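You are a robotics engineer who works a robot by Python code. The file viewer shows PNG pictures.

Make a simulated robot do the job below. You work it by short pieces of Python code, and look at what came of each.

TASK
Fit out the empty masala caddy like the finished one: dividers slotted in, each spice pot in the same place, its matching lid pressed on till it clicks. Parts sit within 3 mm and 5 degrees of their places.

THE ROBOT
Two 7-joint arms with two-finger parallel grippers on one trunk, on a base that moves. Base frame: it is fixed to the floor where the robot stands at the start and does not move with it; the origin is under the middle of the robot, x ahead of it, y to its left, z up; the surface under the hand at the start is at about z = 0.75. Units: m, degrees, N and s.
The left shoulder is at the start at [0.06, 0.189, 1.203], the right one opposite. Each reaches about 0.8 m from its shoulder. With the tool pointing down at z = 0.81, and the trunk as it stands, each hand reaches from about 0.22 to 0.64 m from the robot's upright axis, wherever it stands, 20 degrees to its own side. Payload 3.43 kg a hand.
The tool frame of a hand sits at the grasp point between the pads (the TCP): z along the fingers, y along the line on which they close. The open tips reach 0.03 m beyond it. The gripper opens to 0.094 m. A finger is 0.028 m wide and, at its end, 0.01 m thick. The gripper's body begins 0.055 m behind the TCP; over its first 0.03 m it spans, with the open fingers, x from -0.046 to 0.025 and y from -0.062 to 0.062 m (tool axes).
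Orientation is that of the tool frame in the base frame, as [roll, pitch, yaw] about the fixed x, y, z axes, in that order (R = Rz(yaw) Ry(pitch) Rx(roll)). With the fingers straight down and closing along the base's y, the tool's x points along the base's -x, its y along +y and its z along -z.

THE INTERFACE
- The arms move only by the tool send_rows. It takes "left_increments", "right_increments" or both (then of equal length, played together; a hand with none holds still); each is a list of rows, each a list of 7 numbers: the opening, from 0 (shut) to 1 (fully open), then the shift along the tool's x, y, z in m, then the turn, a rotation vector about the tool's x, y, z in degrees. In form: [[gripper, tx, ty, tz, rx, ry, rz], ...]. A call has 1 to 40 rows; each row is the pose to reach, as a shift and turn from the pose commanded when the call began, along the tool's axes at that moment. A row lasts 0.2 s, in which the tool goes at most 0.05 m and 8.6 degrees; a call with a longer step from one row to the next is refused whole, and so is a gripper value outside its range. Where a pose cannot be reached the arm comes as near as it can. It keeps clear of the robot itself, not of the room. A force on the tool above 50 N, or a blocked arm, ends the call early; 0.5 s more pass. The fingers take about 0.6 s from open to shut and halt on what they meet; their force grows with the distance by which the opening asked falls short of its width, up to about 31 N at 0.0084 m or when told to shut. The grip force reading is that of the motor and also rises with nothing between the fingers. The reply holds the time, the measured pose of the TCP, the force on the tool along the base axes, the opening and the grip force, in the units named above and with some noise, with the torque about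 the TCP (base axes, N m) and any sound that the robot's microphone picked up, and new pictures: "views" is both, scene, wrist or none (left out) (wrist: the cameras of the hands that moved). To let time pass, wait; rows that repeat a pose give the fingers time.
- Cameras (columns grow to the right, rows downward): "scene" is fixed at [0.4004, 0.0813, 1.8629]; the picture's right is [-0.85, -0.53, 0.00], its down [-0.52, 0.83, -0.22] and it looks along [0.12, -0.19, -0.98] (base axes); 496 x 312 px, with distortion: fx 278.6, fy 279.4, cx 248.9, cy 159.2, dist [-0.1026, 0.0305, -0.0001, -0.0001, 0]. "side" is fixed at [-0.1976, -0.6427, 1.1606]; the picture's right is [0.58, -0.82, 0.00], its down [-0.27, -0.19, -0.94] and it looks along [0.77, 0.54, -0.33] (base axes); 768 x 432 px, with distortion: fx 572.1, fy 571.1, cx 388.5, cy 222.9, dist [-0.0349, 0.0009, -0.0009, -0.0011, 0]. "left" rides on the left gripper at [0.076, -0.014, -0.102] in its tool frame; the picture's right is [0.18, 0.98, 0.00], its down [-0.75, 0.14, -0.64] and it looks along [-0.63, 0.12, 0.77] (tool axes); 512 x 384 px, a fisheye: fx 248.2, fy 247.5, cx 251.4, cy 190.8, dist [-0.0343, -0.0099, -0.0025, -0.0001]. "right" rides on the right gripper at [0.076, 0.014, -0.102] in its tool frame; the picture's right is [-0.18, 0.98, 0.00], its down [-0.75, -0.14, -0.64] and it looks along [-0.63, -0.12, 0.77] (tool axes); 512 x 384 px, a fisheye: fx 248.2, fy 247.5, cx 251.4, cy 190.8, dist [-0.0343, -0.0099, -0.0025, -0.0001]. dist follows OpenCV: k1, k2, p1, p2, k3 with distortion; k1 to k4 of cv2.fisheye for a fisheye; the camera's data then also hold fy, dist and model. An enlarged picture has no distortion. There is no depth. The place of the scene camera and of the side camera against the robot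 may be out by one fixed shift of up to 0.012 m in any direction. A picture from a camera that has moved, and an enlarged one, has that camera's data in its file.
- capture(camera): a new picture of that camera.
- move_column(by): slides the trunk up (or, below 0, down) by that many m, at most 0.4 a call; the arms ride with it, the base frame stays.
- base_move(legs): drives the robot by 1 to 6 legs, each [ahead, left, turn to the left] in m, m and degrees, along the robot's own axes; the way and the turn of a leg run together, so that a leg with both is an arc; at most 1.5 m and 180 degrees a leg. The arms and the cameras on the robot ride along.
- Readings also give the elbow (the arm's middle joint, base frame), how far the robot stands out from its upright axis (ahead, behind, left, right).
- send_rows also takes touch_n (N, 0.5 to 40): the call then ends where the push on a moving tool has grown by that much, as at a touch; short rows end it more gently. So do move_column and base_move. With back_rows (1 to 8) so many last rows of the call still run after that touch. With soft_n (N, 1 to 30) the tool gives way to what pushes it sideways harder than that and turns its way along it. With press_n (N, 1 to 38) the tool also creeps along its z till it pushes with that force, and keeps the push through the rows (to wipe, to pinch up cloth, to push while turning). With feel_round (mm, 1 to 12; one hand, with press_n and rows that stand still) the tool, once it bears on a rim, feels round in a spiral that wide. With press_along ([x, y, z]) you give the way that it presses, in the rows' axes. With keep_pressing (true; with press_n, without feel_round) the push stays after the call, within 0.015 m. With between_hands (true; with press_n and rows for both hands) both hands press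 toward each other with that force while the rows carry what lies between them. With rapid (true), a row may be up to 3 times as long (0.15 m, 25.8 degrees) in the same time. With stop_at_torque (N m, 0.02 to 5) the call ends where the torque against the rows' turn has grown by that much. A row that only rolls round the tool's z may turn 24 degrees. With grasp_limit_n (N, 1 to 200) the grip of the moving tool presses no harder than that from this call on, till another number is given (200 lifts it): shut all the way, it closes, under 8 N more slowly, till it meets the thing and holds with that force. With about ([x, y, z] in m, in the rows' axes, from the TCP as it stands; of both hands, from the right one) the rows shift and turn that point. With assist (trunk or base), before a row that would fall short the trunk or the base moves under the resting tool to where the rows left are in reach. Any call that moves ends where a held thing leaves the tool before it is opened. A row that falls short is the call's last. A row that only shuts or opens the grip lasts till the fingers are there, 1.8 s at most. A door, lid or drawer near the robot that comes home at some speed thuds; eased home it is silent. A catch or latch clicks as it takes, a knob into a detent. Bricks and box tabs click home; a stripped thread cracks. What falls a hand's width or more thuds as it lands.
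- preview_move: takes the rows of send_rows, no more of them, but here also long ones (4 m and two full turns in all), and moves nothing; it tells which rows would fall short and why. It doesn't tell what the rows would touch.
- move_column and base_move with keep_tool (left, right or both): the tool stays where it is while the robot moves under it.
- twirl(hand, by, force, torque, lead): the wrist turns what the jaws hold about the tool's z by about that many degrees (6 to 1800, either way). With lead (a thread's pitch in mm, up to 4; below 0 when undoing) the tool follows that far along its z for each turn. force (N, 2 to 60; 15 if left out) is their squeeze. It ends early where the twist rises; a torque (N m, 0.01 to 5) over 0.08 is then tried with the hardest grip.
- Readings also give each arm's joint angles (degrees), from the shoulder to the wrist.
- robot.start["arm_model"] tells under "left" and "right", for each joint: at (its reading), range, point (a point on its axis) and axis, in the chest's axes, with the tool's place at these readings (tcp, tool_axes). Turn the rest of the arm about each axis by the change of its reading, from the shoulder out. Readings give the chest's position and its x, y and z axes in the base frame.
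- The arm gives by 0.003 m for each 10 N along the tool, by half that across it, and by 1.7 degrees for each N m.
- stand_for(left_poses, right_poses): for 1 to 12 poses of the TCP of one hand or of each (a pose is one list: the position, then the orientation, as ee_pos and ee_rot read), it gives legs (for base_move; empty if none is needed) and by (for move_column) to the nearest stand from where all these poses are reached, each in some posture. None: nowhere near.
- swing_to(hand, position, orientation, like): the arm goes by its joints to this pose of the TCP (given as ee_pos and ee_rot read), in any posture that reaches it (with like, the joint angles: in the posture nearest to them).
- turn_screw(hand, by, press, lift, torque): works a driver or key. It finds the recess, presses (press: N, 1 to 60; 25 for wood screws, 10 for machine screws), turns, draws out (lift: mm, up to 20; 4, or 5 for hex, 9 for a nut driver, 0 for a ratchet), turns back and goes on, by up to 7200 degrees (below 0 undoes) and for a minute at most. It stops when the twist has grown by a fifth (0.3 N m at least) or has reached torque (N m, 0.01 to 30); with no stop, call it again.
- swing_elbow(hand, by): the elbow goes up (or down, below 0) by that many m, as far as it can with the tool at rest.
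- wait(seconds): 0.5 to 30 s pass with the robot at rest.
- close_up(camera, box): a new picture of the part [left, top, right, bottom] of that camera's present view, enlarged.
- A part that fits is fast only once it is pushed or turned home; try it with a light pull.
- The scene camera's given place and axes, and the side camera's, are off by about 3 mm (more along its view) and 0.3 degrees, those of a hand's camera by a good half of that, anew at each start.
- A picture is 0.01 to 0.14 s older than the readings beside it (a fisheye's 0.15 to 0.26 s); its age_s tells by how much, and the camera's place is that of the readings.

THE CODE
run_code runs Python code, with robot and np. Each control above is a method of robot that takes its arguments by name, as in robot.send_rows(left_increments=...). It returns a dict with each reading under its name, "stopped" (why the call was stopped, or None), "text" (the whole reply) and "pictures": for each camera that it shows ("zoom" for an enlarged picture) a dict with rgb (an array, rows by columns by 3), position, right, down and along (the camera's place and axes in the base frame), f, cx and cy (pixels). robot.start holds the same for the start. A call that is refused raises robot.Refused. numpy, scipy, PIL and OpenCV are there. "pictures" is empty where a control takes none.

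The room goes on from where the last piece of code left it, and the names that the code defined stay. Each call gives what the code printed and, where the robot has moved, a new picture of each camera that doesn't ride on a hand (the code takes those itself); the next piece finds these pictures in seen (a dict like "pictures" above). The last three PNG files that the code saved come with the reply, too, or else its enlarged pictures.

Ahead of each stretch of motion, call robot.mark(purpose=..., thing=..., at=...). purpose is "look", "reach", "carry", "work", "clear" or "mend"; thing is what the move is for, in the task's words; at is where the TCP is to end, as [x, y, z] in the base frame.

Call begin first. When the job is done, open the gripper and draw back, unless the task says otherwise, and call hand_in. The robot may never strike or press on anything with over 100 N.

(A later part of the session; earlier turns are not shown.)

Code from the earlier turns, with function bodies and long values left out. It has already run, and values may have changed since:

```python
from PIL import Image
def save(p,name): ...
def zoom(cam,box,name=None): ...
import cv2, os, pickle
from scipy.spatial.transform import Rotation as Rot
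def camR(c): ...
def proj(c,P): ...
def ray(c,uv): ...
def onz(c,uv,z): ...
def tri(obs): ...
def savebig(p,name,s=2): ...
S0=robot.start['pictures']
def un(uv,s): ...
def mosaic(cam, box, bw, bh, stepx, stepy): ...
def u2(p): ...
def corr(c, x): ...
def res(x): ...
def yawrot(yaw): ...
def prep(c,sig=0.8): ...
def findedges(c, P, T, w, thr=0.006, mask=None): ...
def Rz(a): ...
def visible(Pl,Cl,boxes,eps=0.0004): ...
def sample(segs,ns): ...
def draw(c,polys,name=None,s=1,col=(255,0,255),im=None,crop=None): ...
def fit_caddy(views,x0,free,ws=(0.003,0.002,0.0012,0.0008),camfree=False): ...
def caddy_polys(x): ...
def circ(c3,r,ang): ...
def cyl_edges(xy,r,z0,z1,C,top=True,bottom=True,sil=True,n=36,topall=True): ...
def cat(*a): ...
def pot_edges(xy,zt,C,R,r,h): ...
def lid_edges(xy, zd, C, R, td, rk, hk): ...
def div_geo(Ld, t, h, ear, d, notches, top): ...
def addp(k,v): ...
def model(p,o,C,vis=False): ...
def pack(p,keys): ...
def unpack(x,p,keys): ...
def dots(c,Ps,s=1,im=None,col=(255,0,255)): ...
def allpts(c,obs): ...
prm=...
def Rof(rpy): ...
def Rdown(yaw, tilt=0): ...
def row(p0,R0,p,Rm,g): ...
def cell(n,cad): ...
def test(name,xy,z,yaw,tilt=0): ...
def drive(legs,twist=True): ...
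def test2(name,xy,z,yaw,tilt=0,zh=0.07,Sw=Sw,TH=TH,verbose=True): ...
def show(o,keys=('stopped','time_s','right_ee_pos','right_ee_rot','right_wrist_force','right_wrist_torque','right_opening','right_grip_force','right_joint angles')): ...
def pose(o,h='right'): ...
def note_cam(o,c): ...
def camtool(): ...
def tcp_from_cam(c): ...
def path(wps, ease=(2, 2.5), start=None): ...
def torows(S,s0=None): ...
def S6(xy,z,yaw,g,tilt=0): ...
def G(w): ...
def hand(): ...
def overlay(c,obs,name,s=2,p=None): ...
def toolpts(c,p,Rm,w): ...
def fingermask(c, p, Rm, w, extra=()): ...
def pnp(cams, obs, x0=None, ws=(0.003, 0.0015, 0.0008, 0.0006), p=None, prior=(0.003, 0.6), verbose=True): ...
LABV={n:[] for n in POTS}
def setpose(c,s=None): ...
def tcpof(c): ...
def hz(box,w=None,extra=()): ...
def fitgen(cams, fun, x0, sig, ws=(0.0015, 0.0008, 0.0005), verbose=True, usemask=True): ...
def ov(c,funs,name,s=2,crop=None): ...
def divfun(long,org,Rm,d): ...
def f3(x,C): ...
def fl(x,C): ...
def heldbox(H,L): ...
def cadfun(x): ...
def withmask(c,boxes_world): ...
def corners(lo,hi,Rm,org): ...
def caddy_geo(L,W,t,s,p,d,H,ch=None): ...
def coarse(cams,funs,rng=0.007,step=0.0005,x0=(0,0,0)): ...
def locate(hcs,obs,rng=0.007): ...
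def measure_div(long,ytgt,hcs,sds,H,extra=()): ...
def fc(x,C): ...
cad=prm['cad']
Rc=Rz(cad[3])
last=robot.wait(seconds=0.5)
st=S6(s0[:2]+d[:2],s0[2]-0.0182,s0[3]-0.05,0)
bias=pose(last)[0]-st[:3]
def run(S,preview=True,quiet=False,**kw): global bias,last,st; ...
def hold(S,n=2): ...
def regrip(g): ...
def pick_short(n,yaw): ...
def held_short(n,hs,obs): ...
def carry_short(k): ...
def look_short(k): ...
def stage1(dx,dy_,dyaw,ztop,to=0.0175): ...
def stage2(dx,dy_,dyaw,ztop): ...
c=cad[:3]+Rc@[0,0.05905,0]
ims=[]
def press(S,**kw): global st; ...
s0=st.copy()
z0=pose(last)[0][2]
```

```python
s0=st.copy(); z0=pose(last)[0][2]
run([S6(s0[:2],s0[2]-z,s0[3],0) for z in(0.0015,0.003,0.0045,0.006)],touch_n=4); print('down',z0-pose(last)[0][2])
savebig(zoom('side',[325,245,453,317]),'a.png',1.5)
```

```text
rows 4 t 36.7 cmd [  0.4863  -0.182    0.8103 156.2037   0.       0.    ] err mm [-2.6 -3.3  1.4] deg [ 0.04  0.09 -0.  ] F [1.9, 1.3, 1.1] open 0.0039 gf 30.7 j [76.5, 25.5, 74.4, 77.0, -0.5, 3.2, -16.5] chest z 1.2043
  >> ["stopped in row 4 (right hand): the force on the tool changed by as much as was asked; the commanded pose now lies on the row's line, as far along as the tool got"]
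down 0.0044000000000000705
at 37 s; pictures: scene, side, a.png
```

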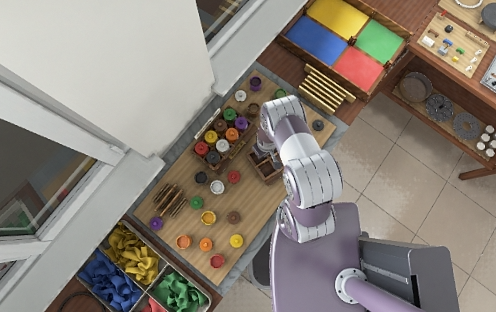

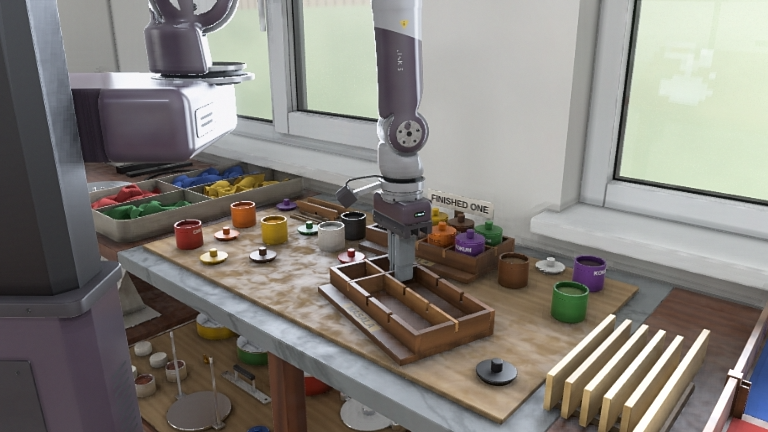

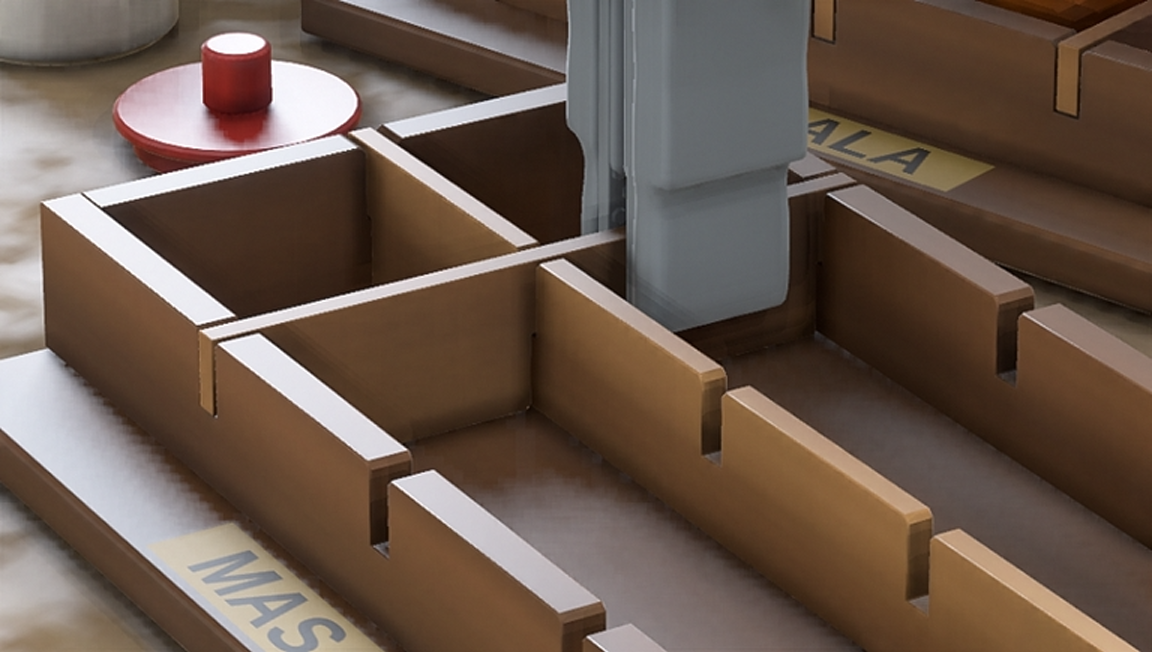

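```python
pick_short('s2',prm['s2'][2]+90)
hs=[hz([170,0,370,200]),hz([290,0,480,190]),hz([30,0,220,190]),hz([20,110,200,260])]
HELD,x=held_short('s2',hs,['s3','k_green','p_black','p_white','p_yellow'])
cs=[corr(c,x) for c in hs]; ov(cs[0],[lambda C:model(prm,'s3',C,True),lambda C:model(prm,'s2',C,True)],'a.png'); savebig(hs[3],'b.png'); savebig(hand(),'c.png')
LABV['white'].append(cs[3]); LABV['black'].append(cs[3])
```

```text
rows 1 t 37.4 cmd [  0.4863  -0.182    0.8103 156.2037   0.       0.1915] err mm [-3.  -2.8  1.1] deg [ 0.08  0.18 -0.  ] F [0.5, 0.6, -0.3] open 0.0183 gf 0.0 j [76.4, 25.5, 74.5, 76.9, -1.1, 3.2, -15.9] chest z 1.2043
rows 18 t 41.2 cmd [ 0.6863  0.1506  0.8    84.0296  0.      0.1915] err mm [-2.4 -2.8  1.1] deg [-0.28  0.23  0.27] F [-0.6, -0.6, 0.0] open 0.0183 gf 0.1 j [14.2, 54.0, 48.1, 50.3, -0.3, 27.8, 117.4] chest z 1.2059
rows 1 t 41.8 cmd [ 0.6863  0.1506  0.8    84.0296  0.      0.    ] err mm [-3.1 -2.2  1.2] deg [-0.28  0.23  0.27] F [0.1, 0.2, 0.6] open 0.0041 gf 31.3 j [14.2, 54.1, 48.1, 50.2, -0.3, 27.8, 117.5] chest z 1.2059
pnp n 290 med 0.137 shift [-0.16 -0.56 -0.25] turn [-0.04  0.32  0.13]
fit n 61 med 0.061
moved [-0.001   0.0001  0.1524] model-cmd [-0.0006 -0.0007 -0.0001] held [0.0284 0.0001 0.0154] [ 1.     -0.0003 -0.0012]
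at 42 s; pictures: scene, side, a.png, b.png, c.png
```

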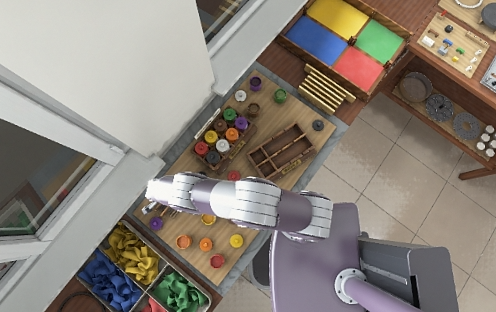

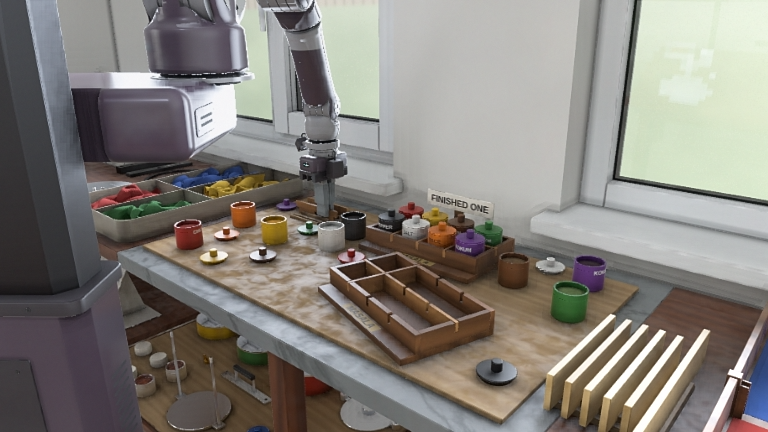

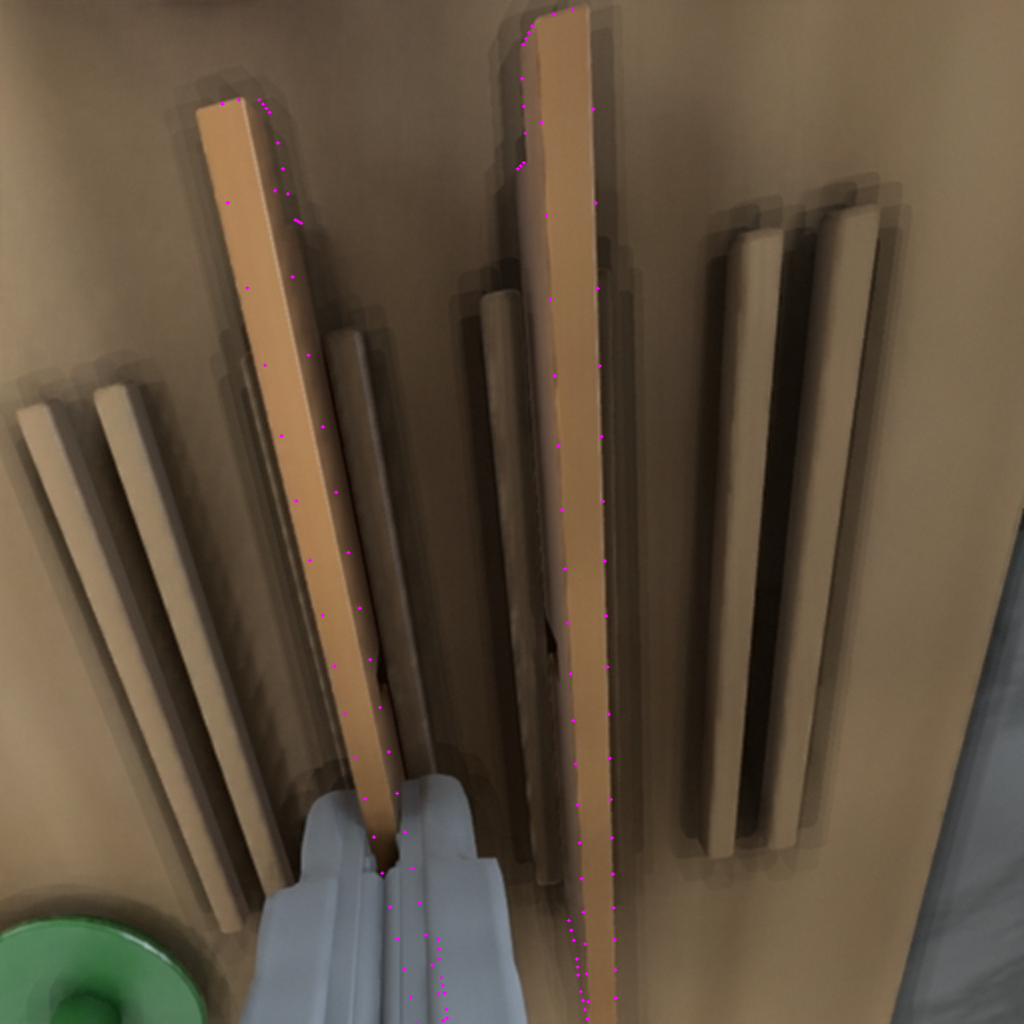

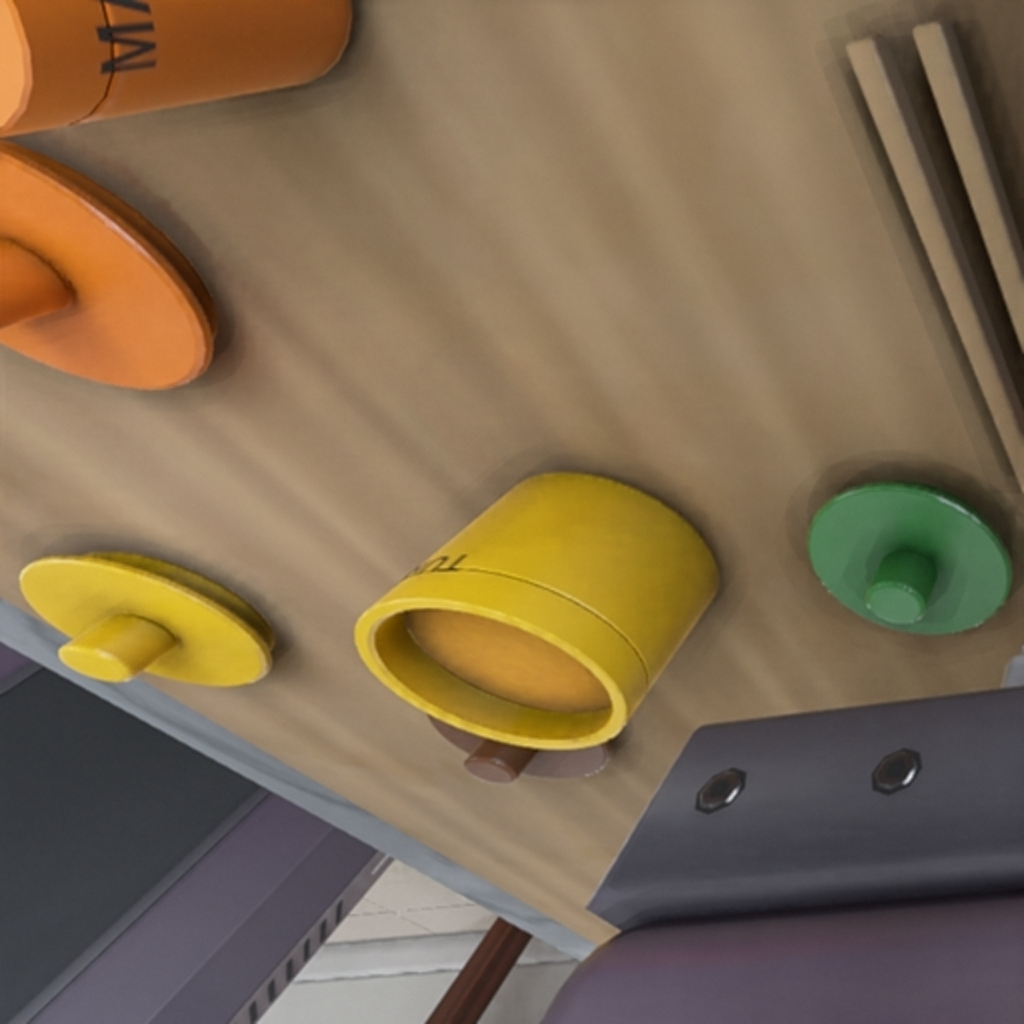

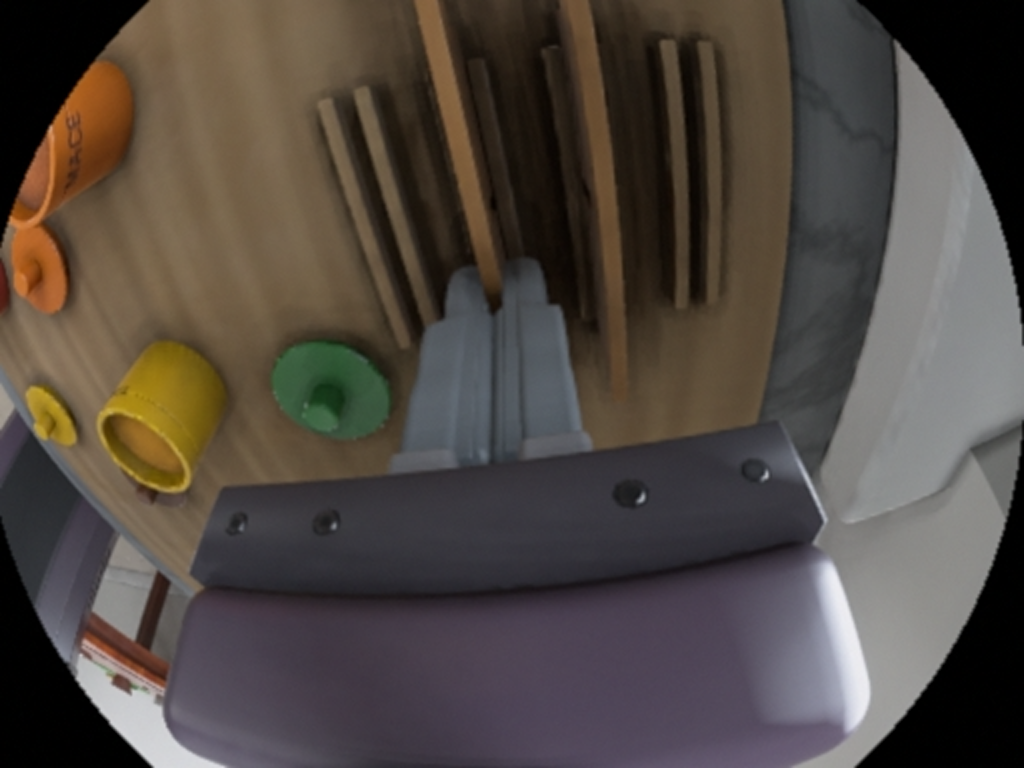

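```python
LABV['white'].pop(); LABV['black'].pop(); LABV['yellow'].append(cs[3]); LABV['orange'].append(corr(hz([0,20,90,120]),x))
OFFC=np.array([-0.0020,-0.0016,0.001])
carry_short(0); o,dy,cs=look_short(0)
```

```text
rows 20 t 45.9 cmd [  0.4627  -0.2363   0.8431 156.0937   0.       0.    ] err mm [-2.  -3.9  2.8] deg [-0.14  0.17  0.11] F [0.2, 0.3, 0.4] open 0.0041 gf 31.6 j [87.5, 20.7, 70.9, 79.2, -1.1, 9.1, -27.0] chest z 1.2041
pnp n 501 med 0.128 shift [-1.52 -1.96  2.15] turn [-0.32  0.08  0.08]
tcp model-cmd mm [-1.6  -2.44  2.31] [-0.32  0.08  0.08]
as gripped offset in caddy mm [ 0.72 -0.73 33.29] yaw 0.10 slope -0.01 up [0.01 0.01]
fit n 93 med 0.056
hand offset in caddy mm [ 0.83 -0.52 33.59] yaw 0.21 slope 0.16 up [-0.16  0.01]
fit n 137 med 0.089
fixed offset in caddy mm [ 1.05 -0.51 33.23] yaw 0.07 slope -0.40 up [0.39 0.24]
fit n 229 med 0.087
both offset in caddy mm [ 0.99 -0.57 33.27] yaw 0.08 slope -0.39 up [0.39 0.22]
at 46 s; pictures: scene, side, a.png, b.png, c.png
```

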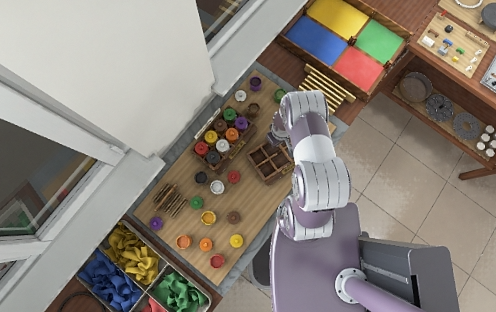

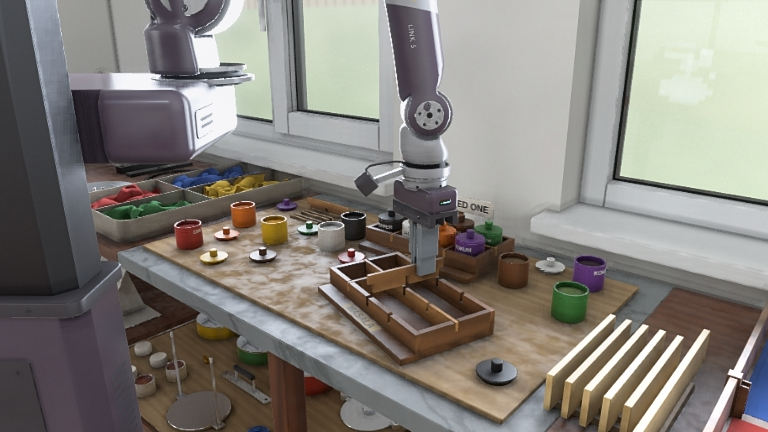

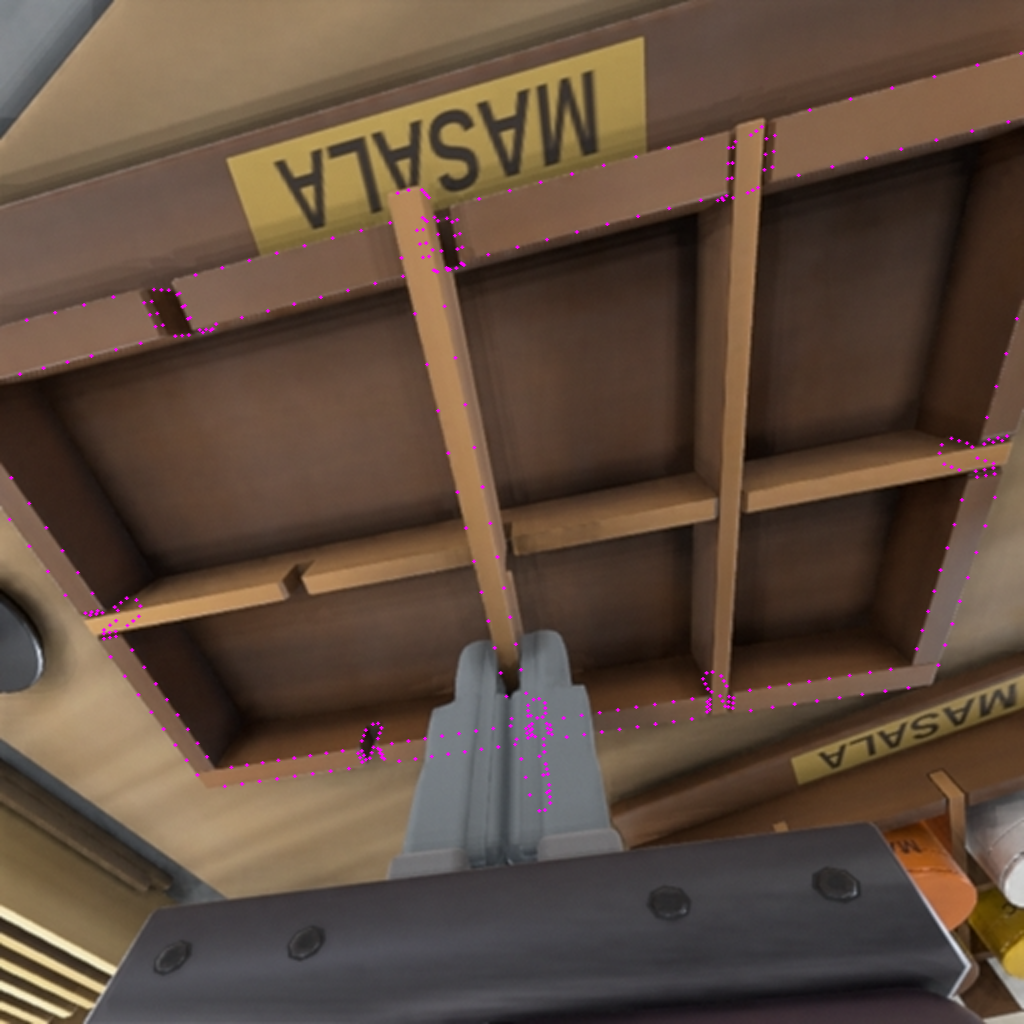

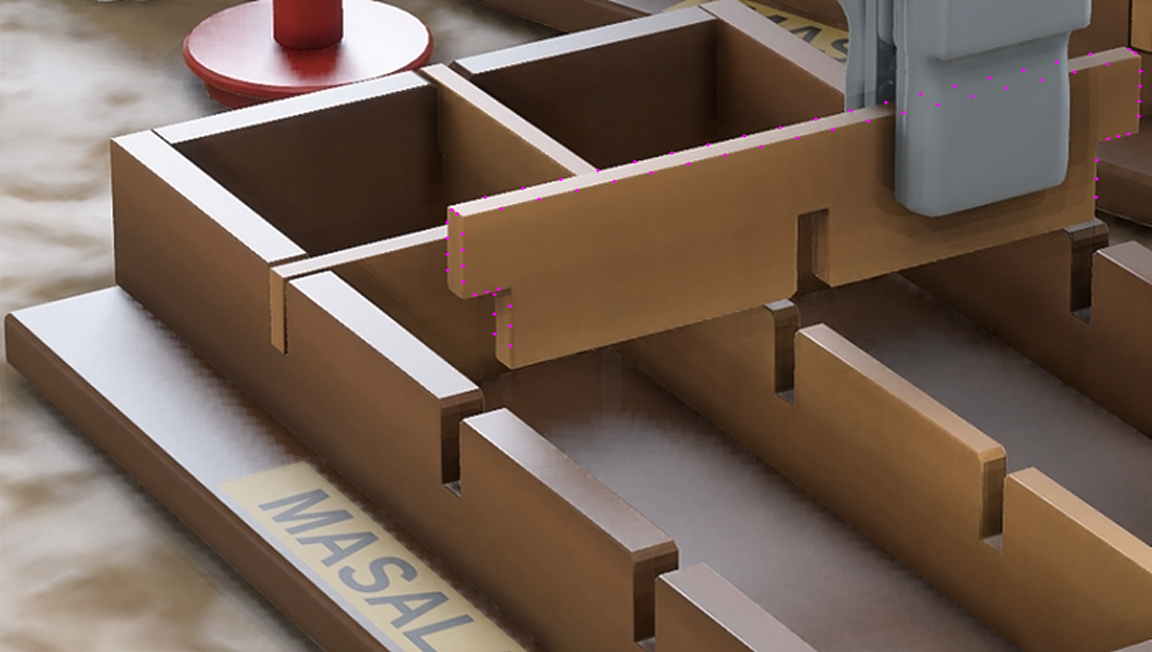

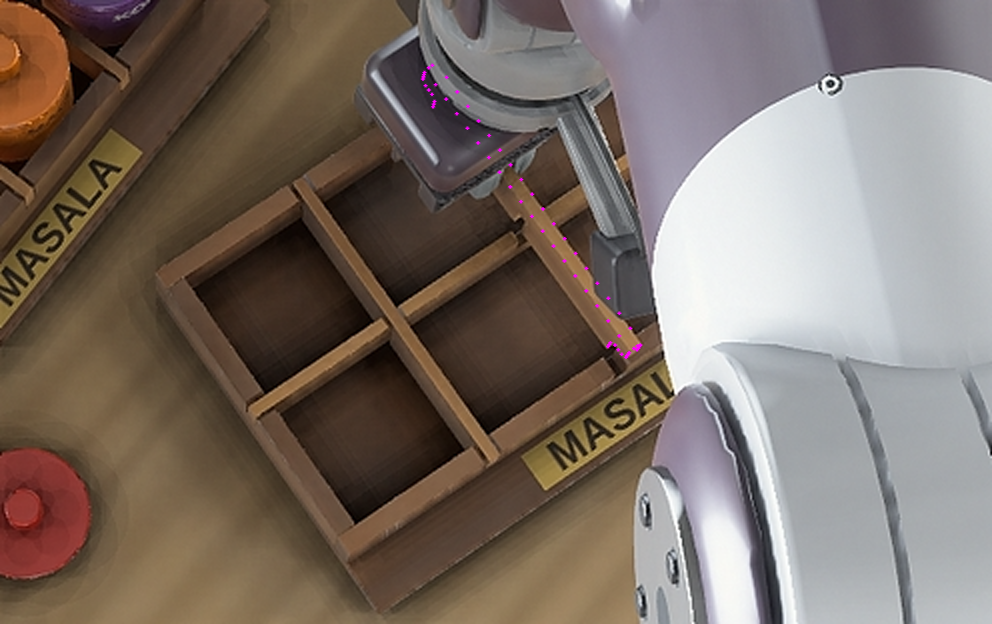

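```python
stage1(0.00105,-0.00055,0.08,0.0333)
o,dy,cs=look_short(0)
```

```text
rows 8 t 47.7 cmd [  0.4619  -0.2354   0.8273 156.0137   0.       0.    ] err mm [-1.2 -3.4  2.8] deg [-0.14  0.17  0.19] F [0.7, -0.7, 0.3] open 0.0041 gf 30.9 j [87.4, 24.1, 71.4, 76.8, -1.3, 7.6, -26.8] chest z 1.2041
pnp n 408 med 0.124 shift [-1.41 -2.01  1.71] turn [-0.32  0.08  0.16]
tcp model-cmd mm [-1.42 -2.41  1.88] [-0.32  0.08  0.16]
as gripped offset in caddy mm [-0.18 -0.08 17.05] yaw 0.09 slope -0.01 up [0.01 0.01]
fit n 91 med 0.05
hand offset in caddy mm [-0.08  0.13 17.35] yaw 0.19 slope 0.14 up [-0.14  0.03]
fit n 129 med 0.087
fixed offset in caddy mm [ 0.13  0.15 17.08] yaw 0.11 slope -0.42 up [0.42 0.28]
fit n 221 med 0.082
both offset in caddy mm [ 0.07  0.1  17.12] yaw 0.10 slope -0.40 up [0.4  0.28]
at 48 s; pictures: scene, side, a.png, b.png, c.png
```

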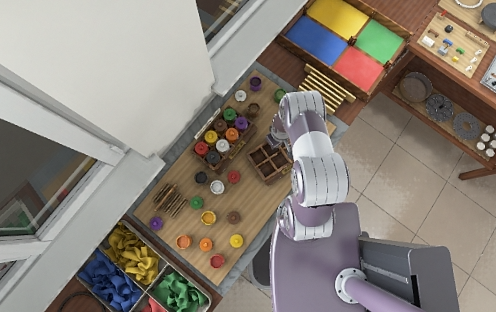

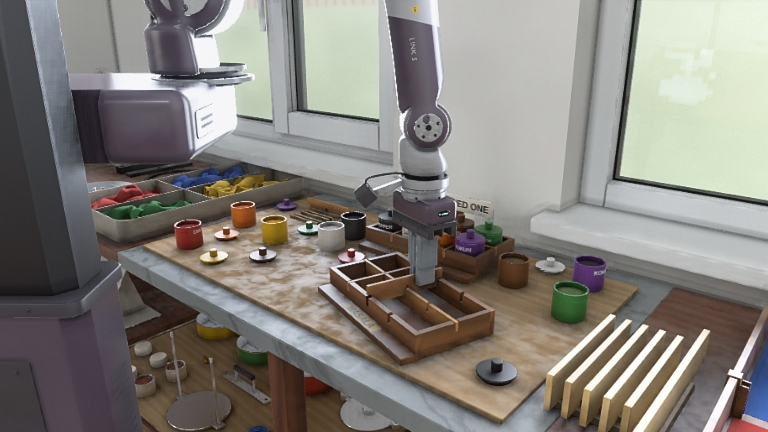

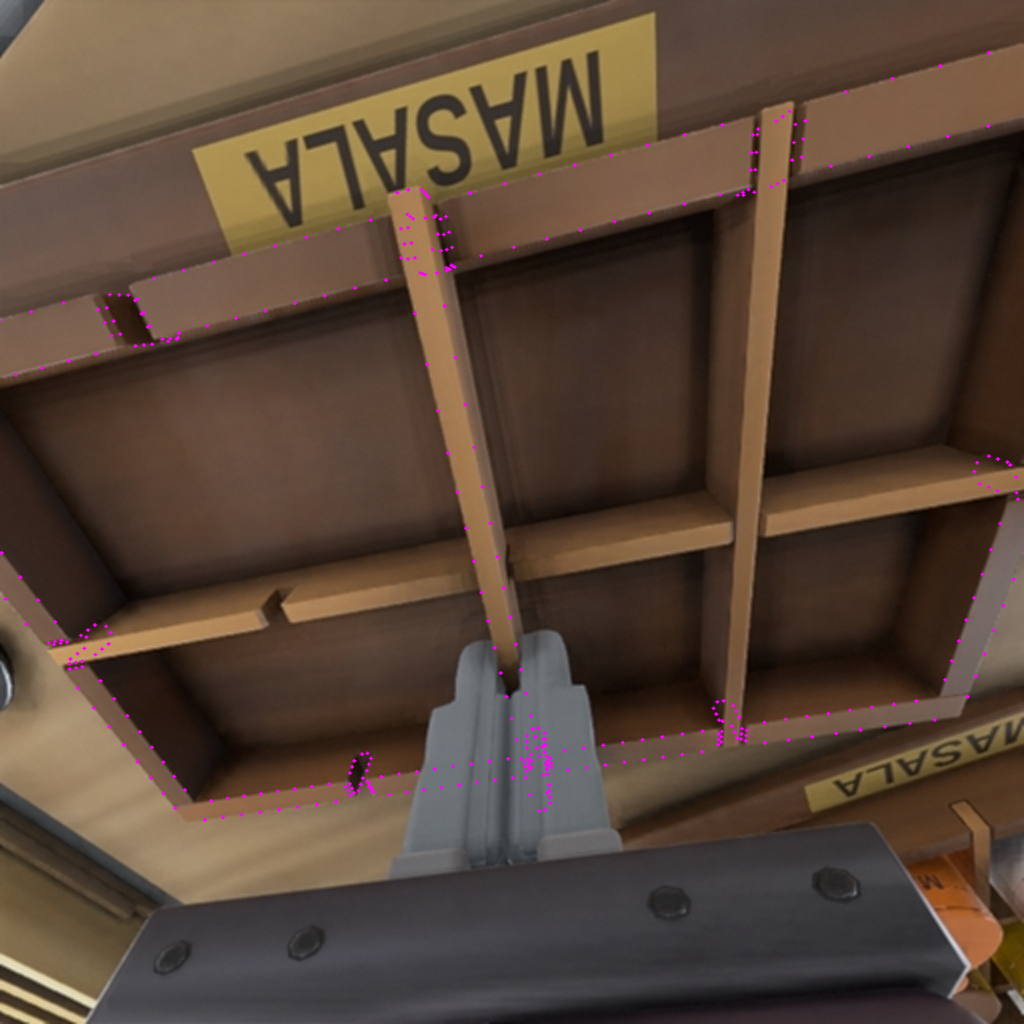

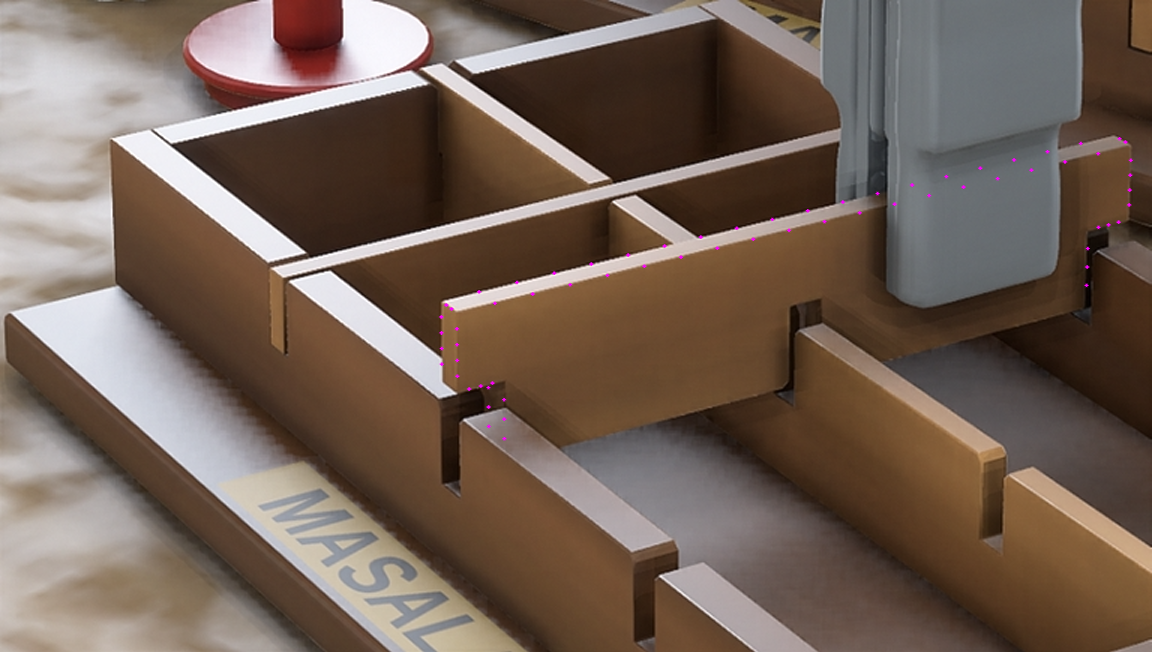

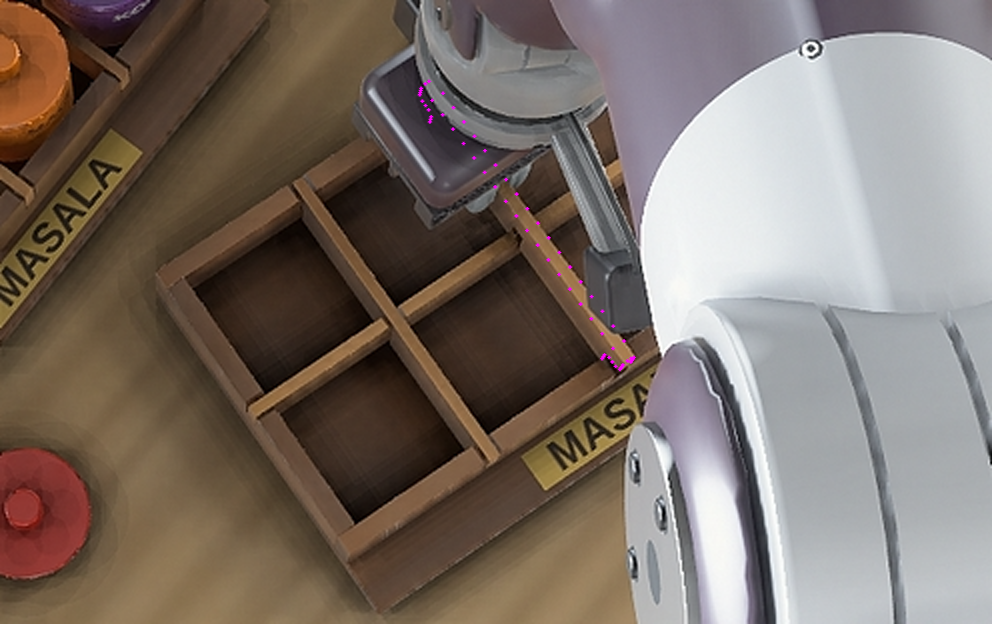

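```python
stage2(0.0001,0.0001,0.05,0.0171)
```

```text
rows 9 t 49.2 cmd [  0.4618  -0.2354   0.8232 155.9637   0.       0.    ] err mm [-0.9 -2.9  2.4] deg [-0.14  0.17  0.24] F [-0.4, 0.1, 1.0] open 0.0041 gf 31.0 j [87.4, 25.0, 71.4, 76.3, -1.3, 7.2, -26.7] chest z 1.2041
  >> ["stopped in row 5 (right hand): the force on the tool changed by as much as was asked; the commanded pose now lies on the row's line, as far along as the tool got"]
went down 0.0040799999999999725 of 0.0171
at 49 s; pictures: scene, side, a.png
```

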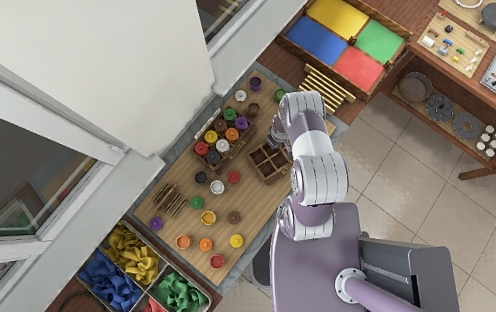

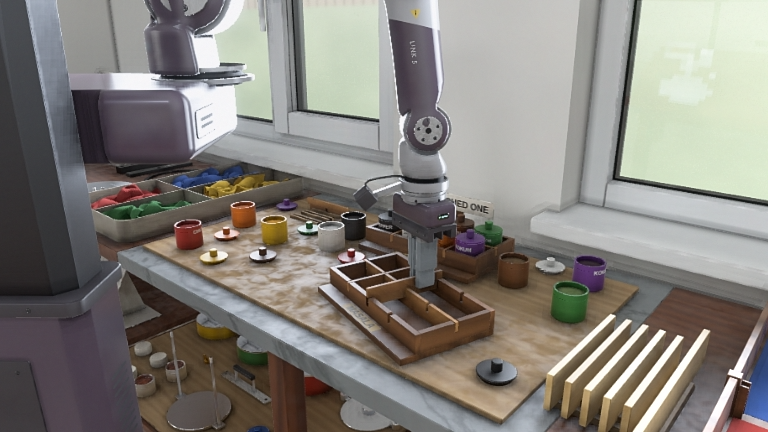

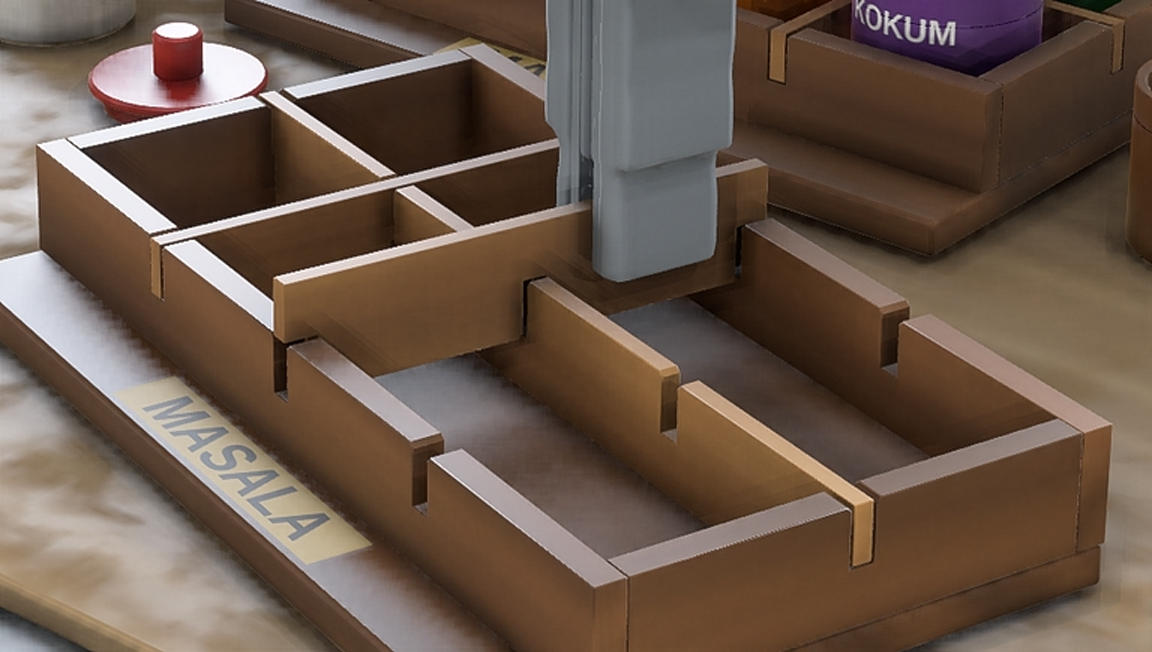

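```python
o,dy,cs=look_short(0)
def ends(k,name='b.png'):
    c=cad[:3]+Rc@[0,k*0.05905,0]; ims=[]
    for v in(-0.058,0,0.058):
        q=proj(S0['side'],[c+Rc@[v,0,-0.006]])[0]; z=corr(zoom('side',[int(q[0]-64),int(q[1]-36),int(q[0]+64),int(q[1]+36)]),prm['cD']); u=proj(z,[c+Rc@[v,0,-0.006]])[0].astype(int)
        ims.append(cv2.resize((255*(z['rgb'][u[1]-90:u[1]+70,u[0]-60:u[0]+60]/255)**.65).astype(np.uint8),None,fx=4,fy=4,interpolation=cv2.INTER_CUBIC))
    Image.fromarray(np.hstack(ims)).save(name)
ends(0); print(last['right_wrist_torque'])
```

```text
pnp n 393 med 0.113 shift [-1.47 -1.79  1.89] turn [-0.33  0.05  0.2 ]
tcp model-cmd mm [-1.41 -2.16  2.09] [-0.33  0.05  0.2 ]
as gripped offset in caddy mm [-0.36  0.06 13.16] yaw 0.08 slope 0.02 up [-0.02  0.01]
fit n 89 med 0.044
hand offset in caddy mm [-0.25  0.23 13.5 ] yaw 0.18 slope 0.20 up [-0.2   0.03]
fit n 125 med 0.088
fixed offset in caddy mm [ 0.    0.28 13.22] yaw 0.08 slope -0.50 up [0.5  0.18]
fit n 215 med 0.074
both offset in caddy mm [-0.04  0.22 13.26] yaw 0.08 slope -0.48 up [0.48 0.19]
[0.01, -0.01, 0.0]
at 49 s; pictures: a.png, c.png, b.png
```

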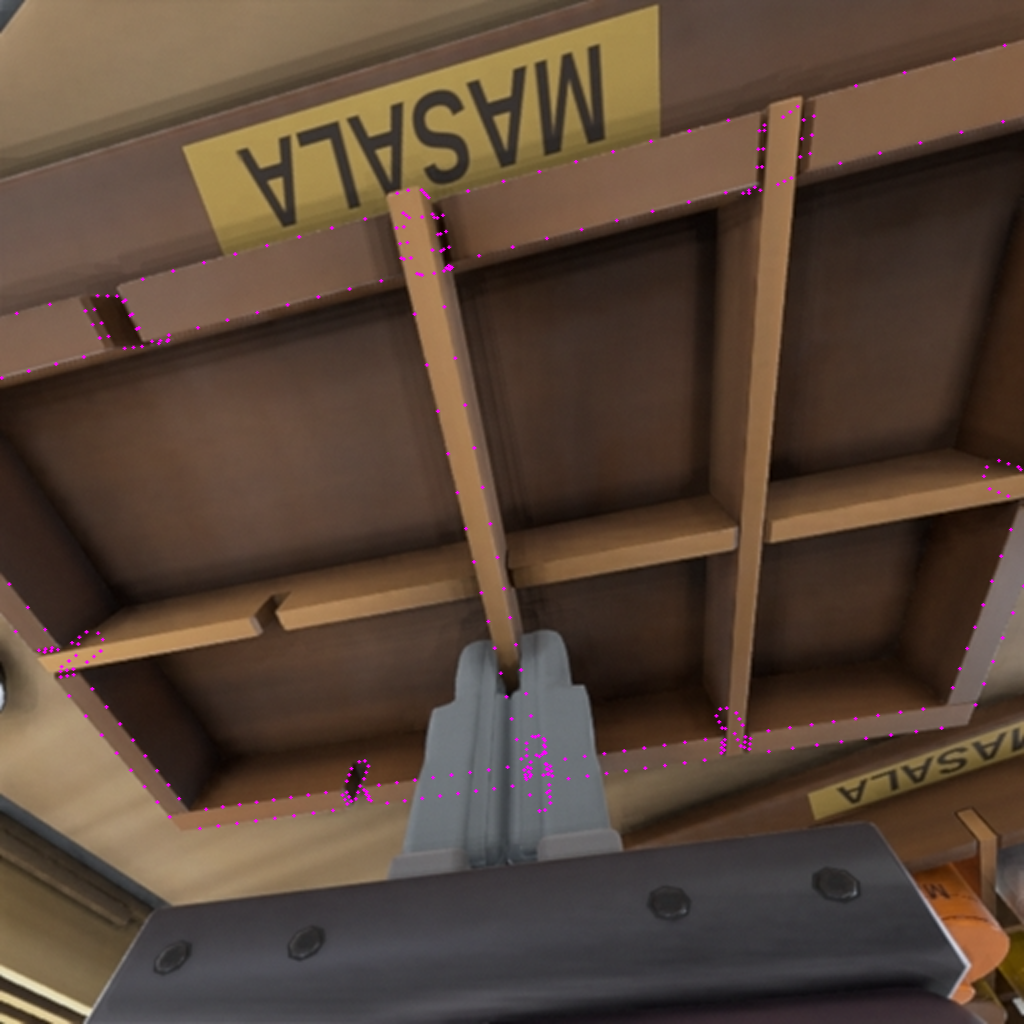

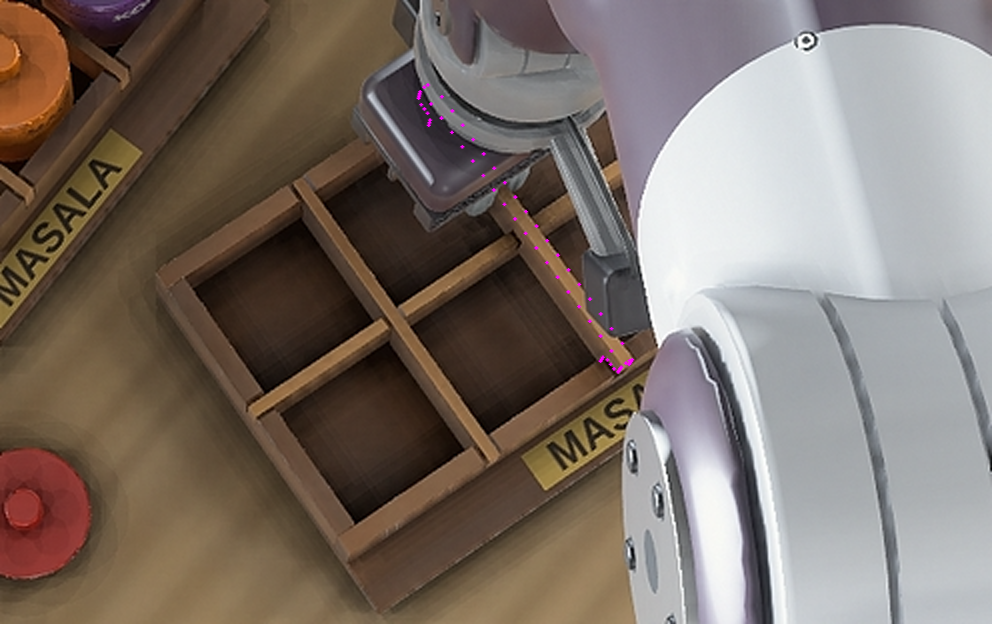

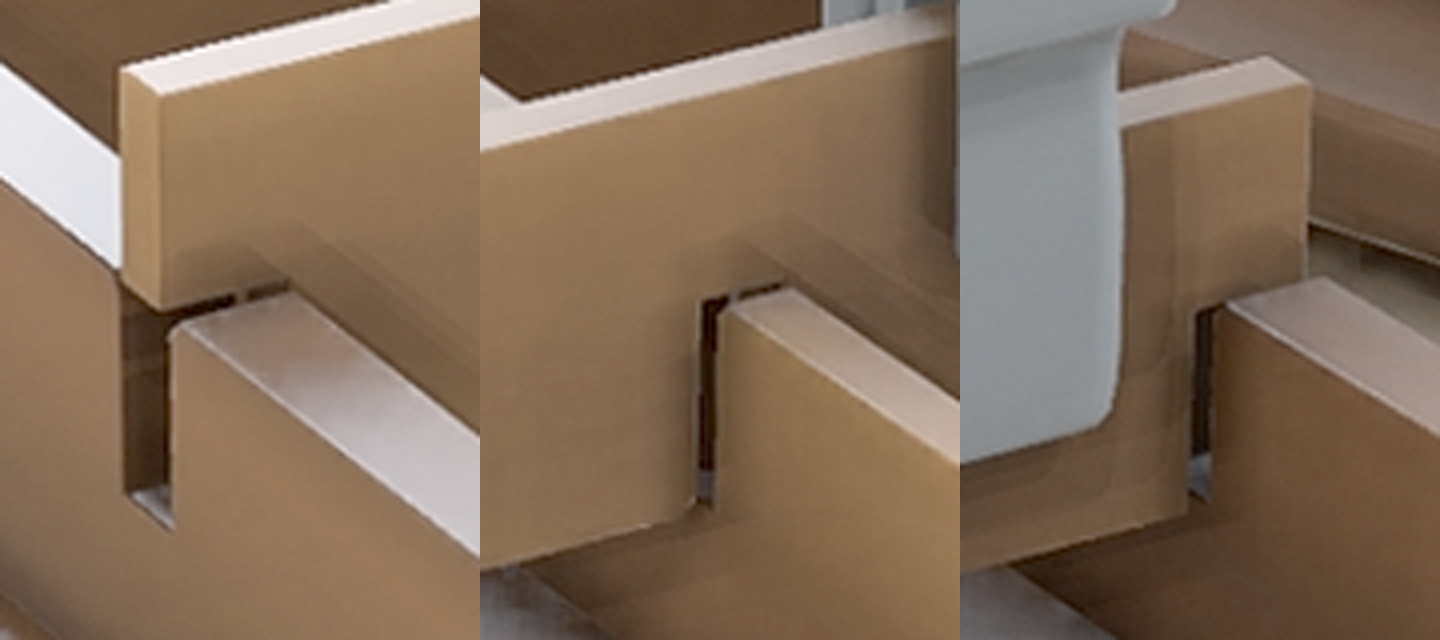

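```python
s0=st.copy(); z0=pose(last)[0][2]
press([S6(s0[:2]+(Rc@[x,-0.0002,0])[:2],s0[2],s0[3],0) for x in[0.0004,0.0007]+[0.00075]*11],press_n=5)
print('down',z0-pose(last)[0][2]); savebig(zoom('side',[345,255,473,327]),'a.png',1.5)
```

```text
rows 13 t 51.9 cmd [  0.4624  -0.2359   0.8232 155.9637   0.       0.    ] err mm [-1.8 -2.1 -0.9] deg [0.11 0.5  0.24] F [0.5, -0.5, 2.7] open 0.0041 gf 31.0 j [87.4, 25.9, 71.2, 75.4, -2.6, 7.8, -25.4] chest z 1.2041
down 0.0032999999999999696
at 52 s; pictures: scene, side, a.png
```

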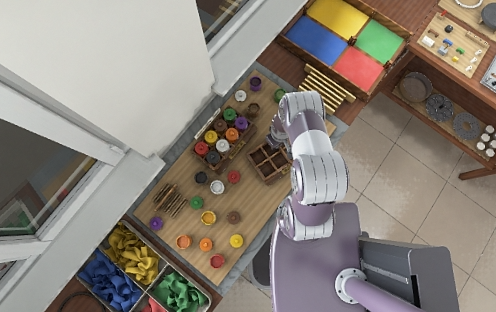

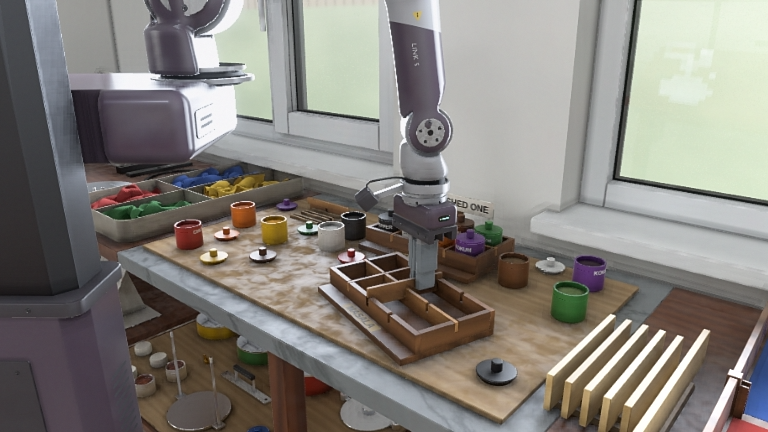

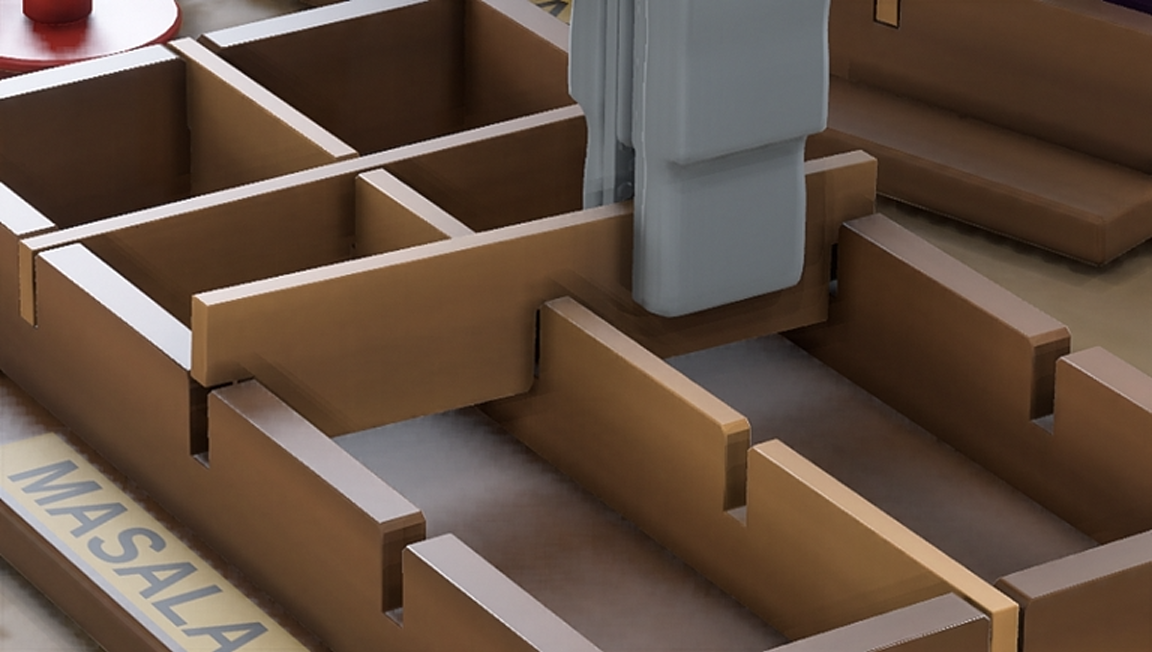

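```python
print(last['right_wrist_force'],last['right_wrist_torque'])
H0=HELD
def pivot(H,deg,about=(0,0,0.022)):
    Q=Rot.from_euler('y',deg,degrees=True).as_matrix(); a=np.array(about); return (a+Q@(H[0]-a),Q@H[1])
HELD=pivot(H0,2.2)
o,dy,cs=look_short(0); ends(0)
```

```text
[0.5, -0.5, 2.7] [0.12, 0.25, 0.0]
pnp n 303 med 0.128 shift [-0.25  0.4   0.13] turn [0.09 0.55 0.14]
tcp model-cmd mm [-1.13  0.71 -0.55] [0.09 0.55 0.14]
as gripped offset in caddy mm [-0.4   2.67  7.81] yaw 0.02 slope -2.81 up [ 2.81 -0.17]
fit n 90 med 0.052
hand offset in caddy mm [-0.02  2.94  8.24] yaw 0.03 slope -2.35 up [ 2.35 -0.02]
fit n 79 med 0.171
fixed offset in caddy mm [-0.85  1.6   7.93] yaw -0.84 slope -3.05 up [ 3.05 -0.2 ]
fit n 168 med 0.092
both offset in caddy mm [-0.2   2.81  7.38] yaw 0.01 slope -2.41 up [ 2.41 -0.05]
at 52 s; pictures: a.png, c.png, b.png
```

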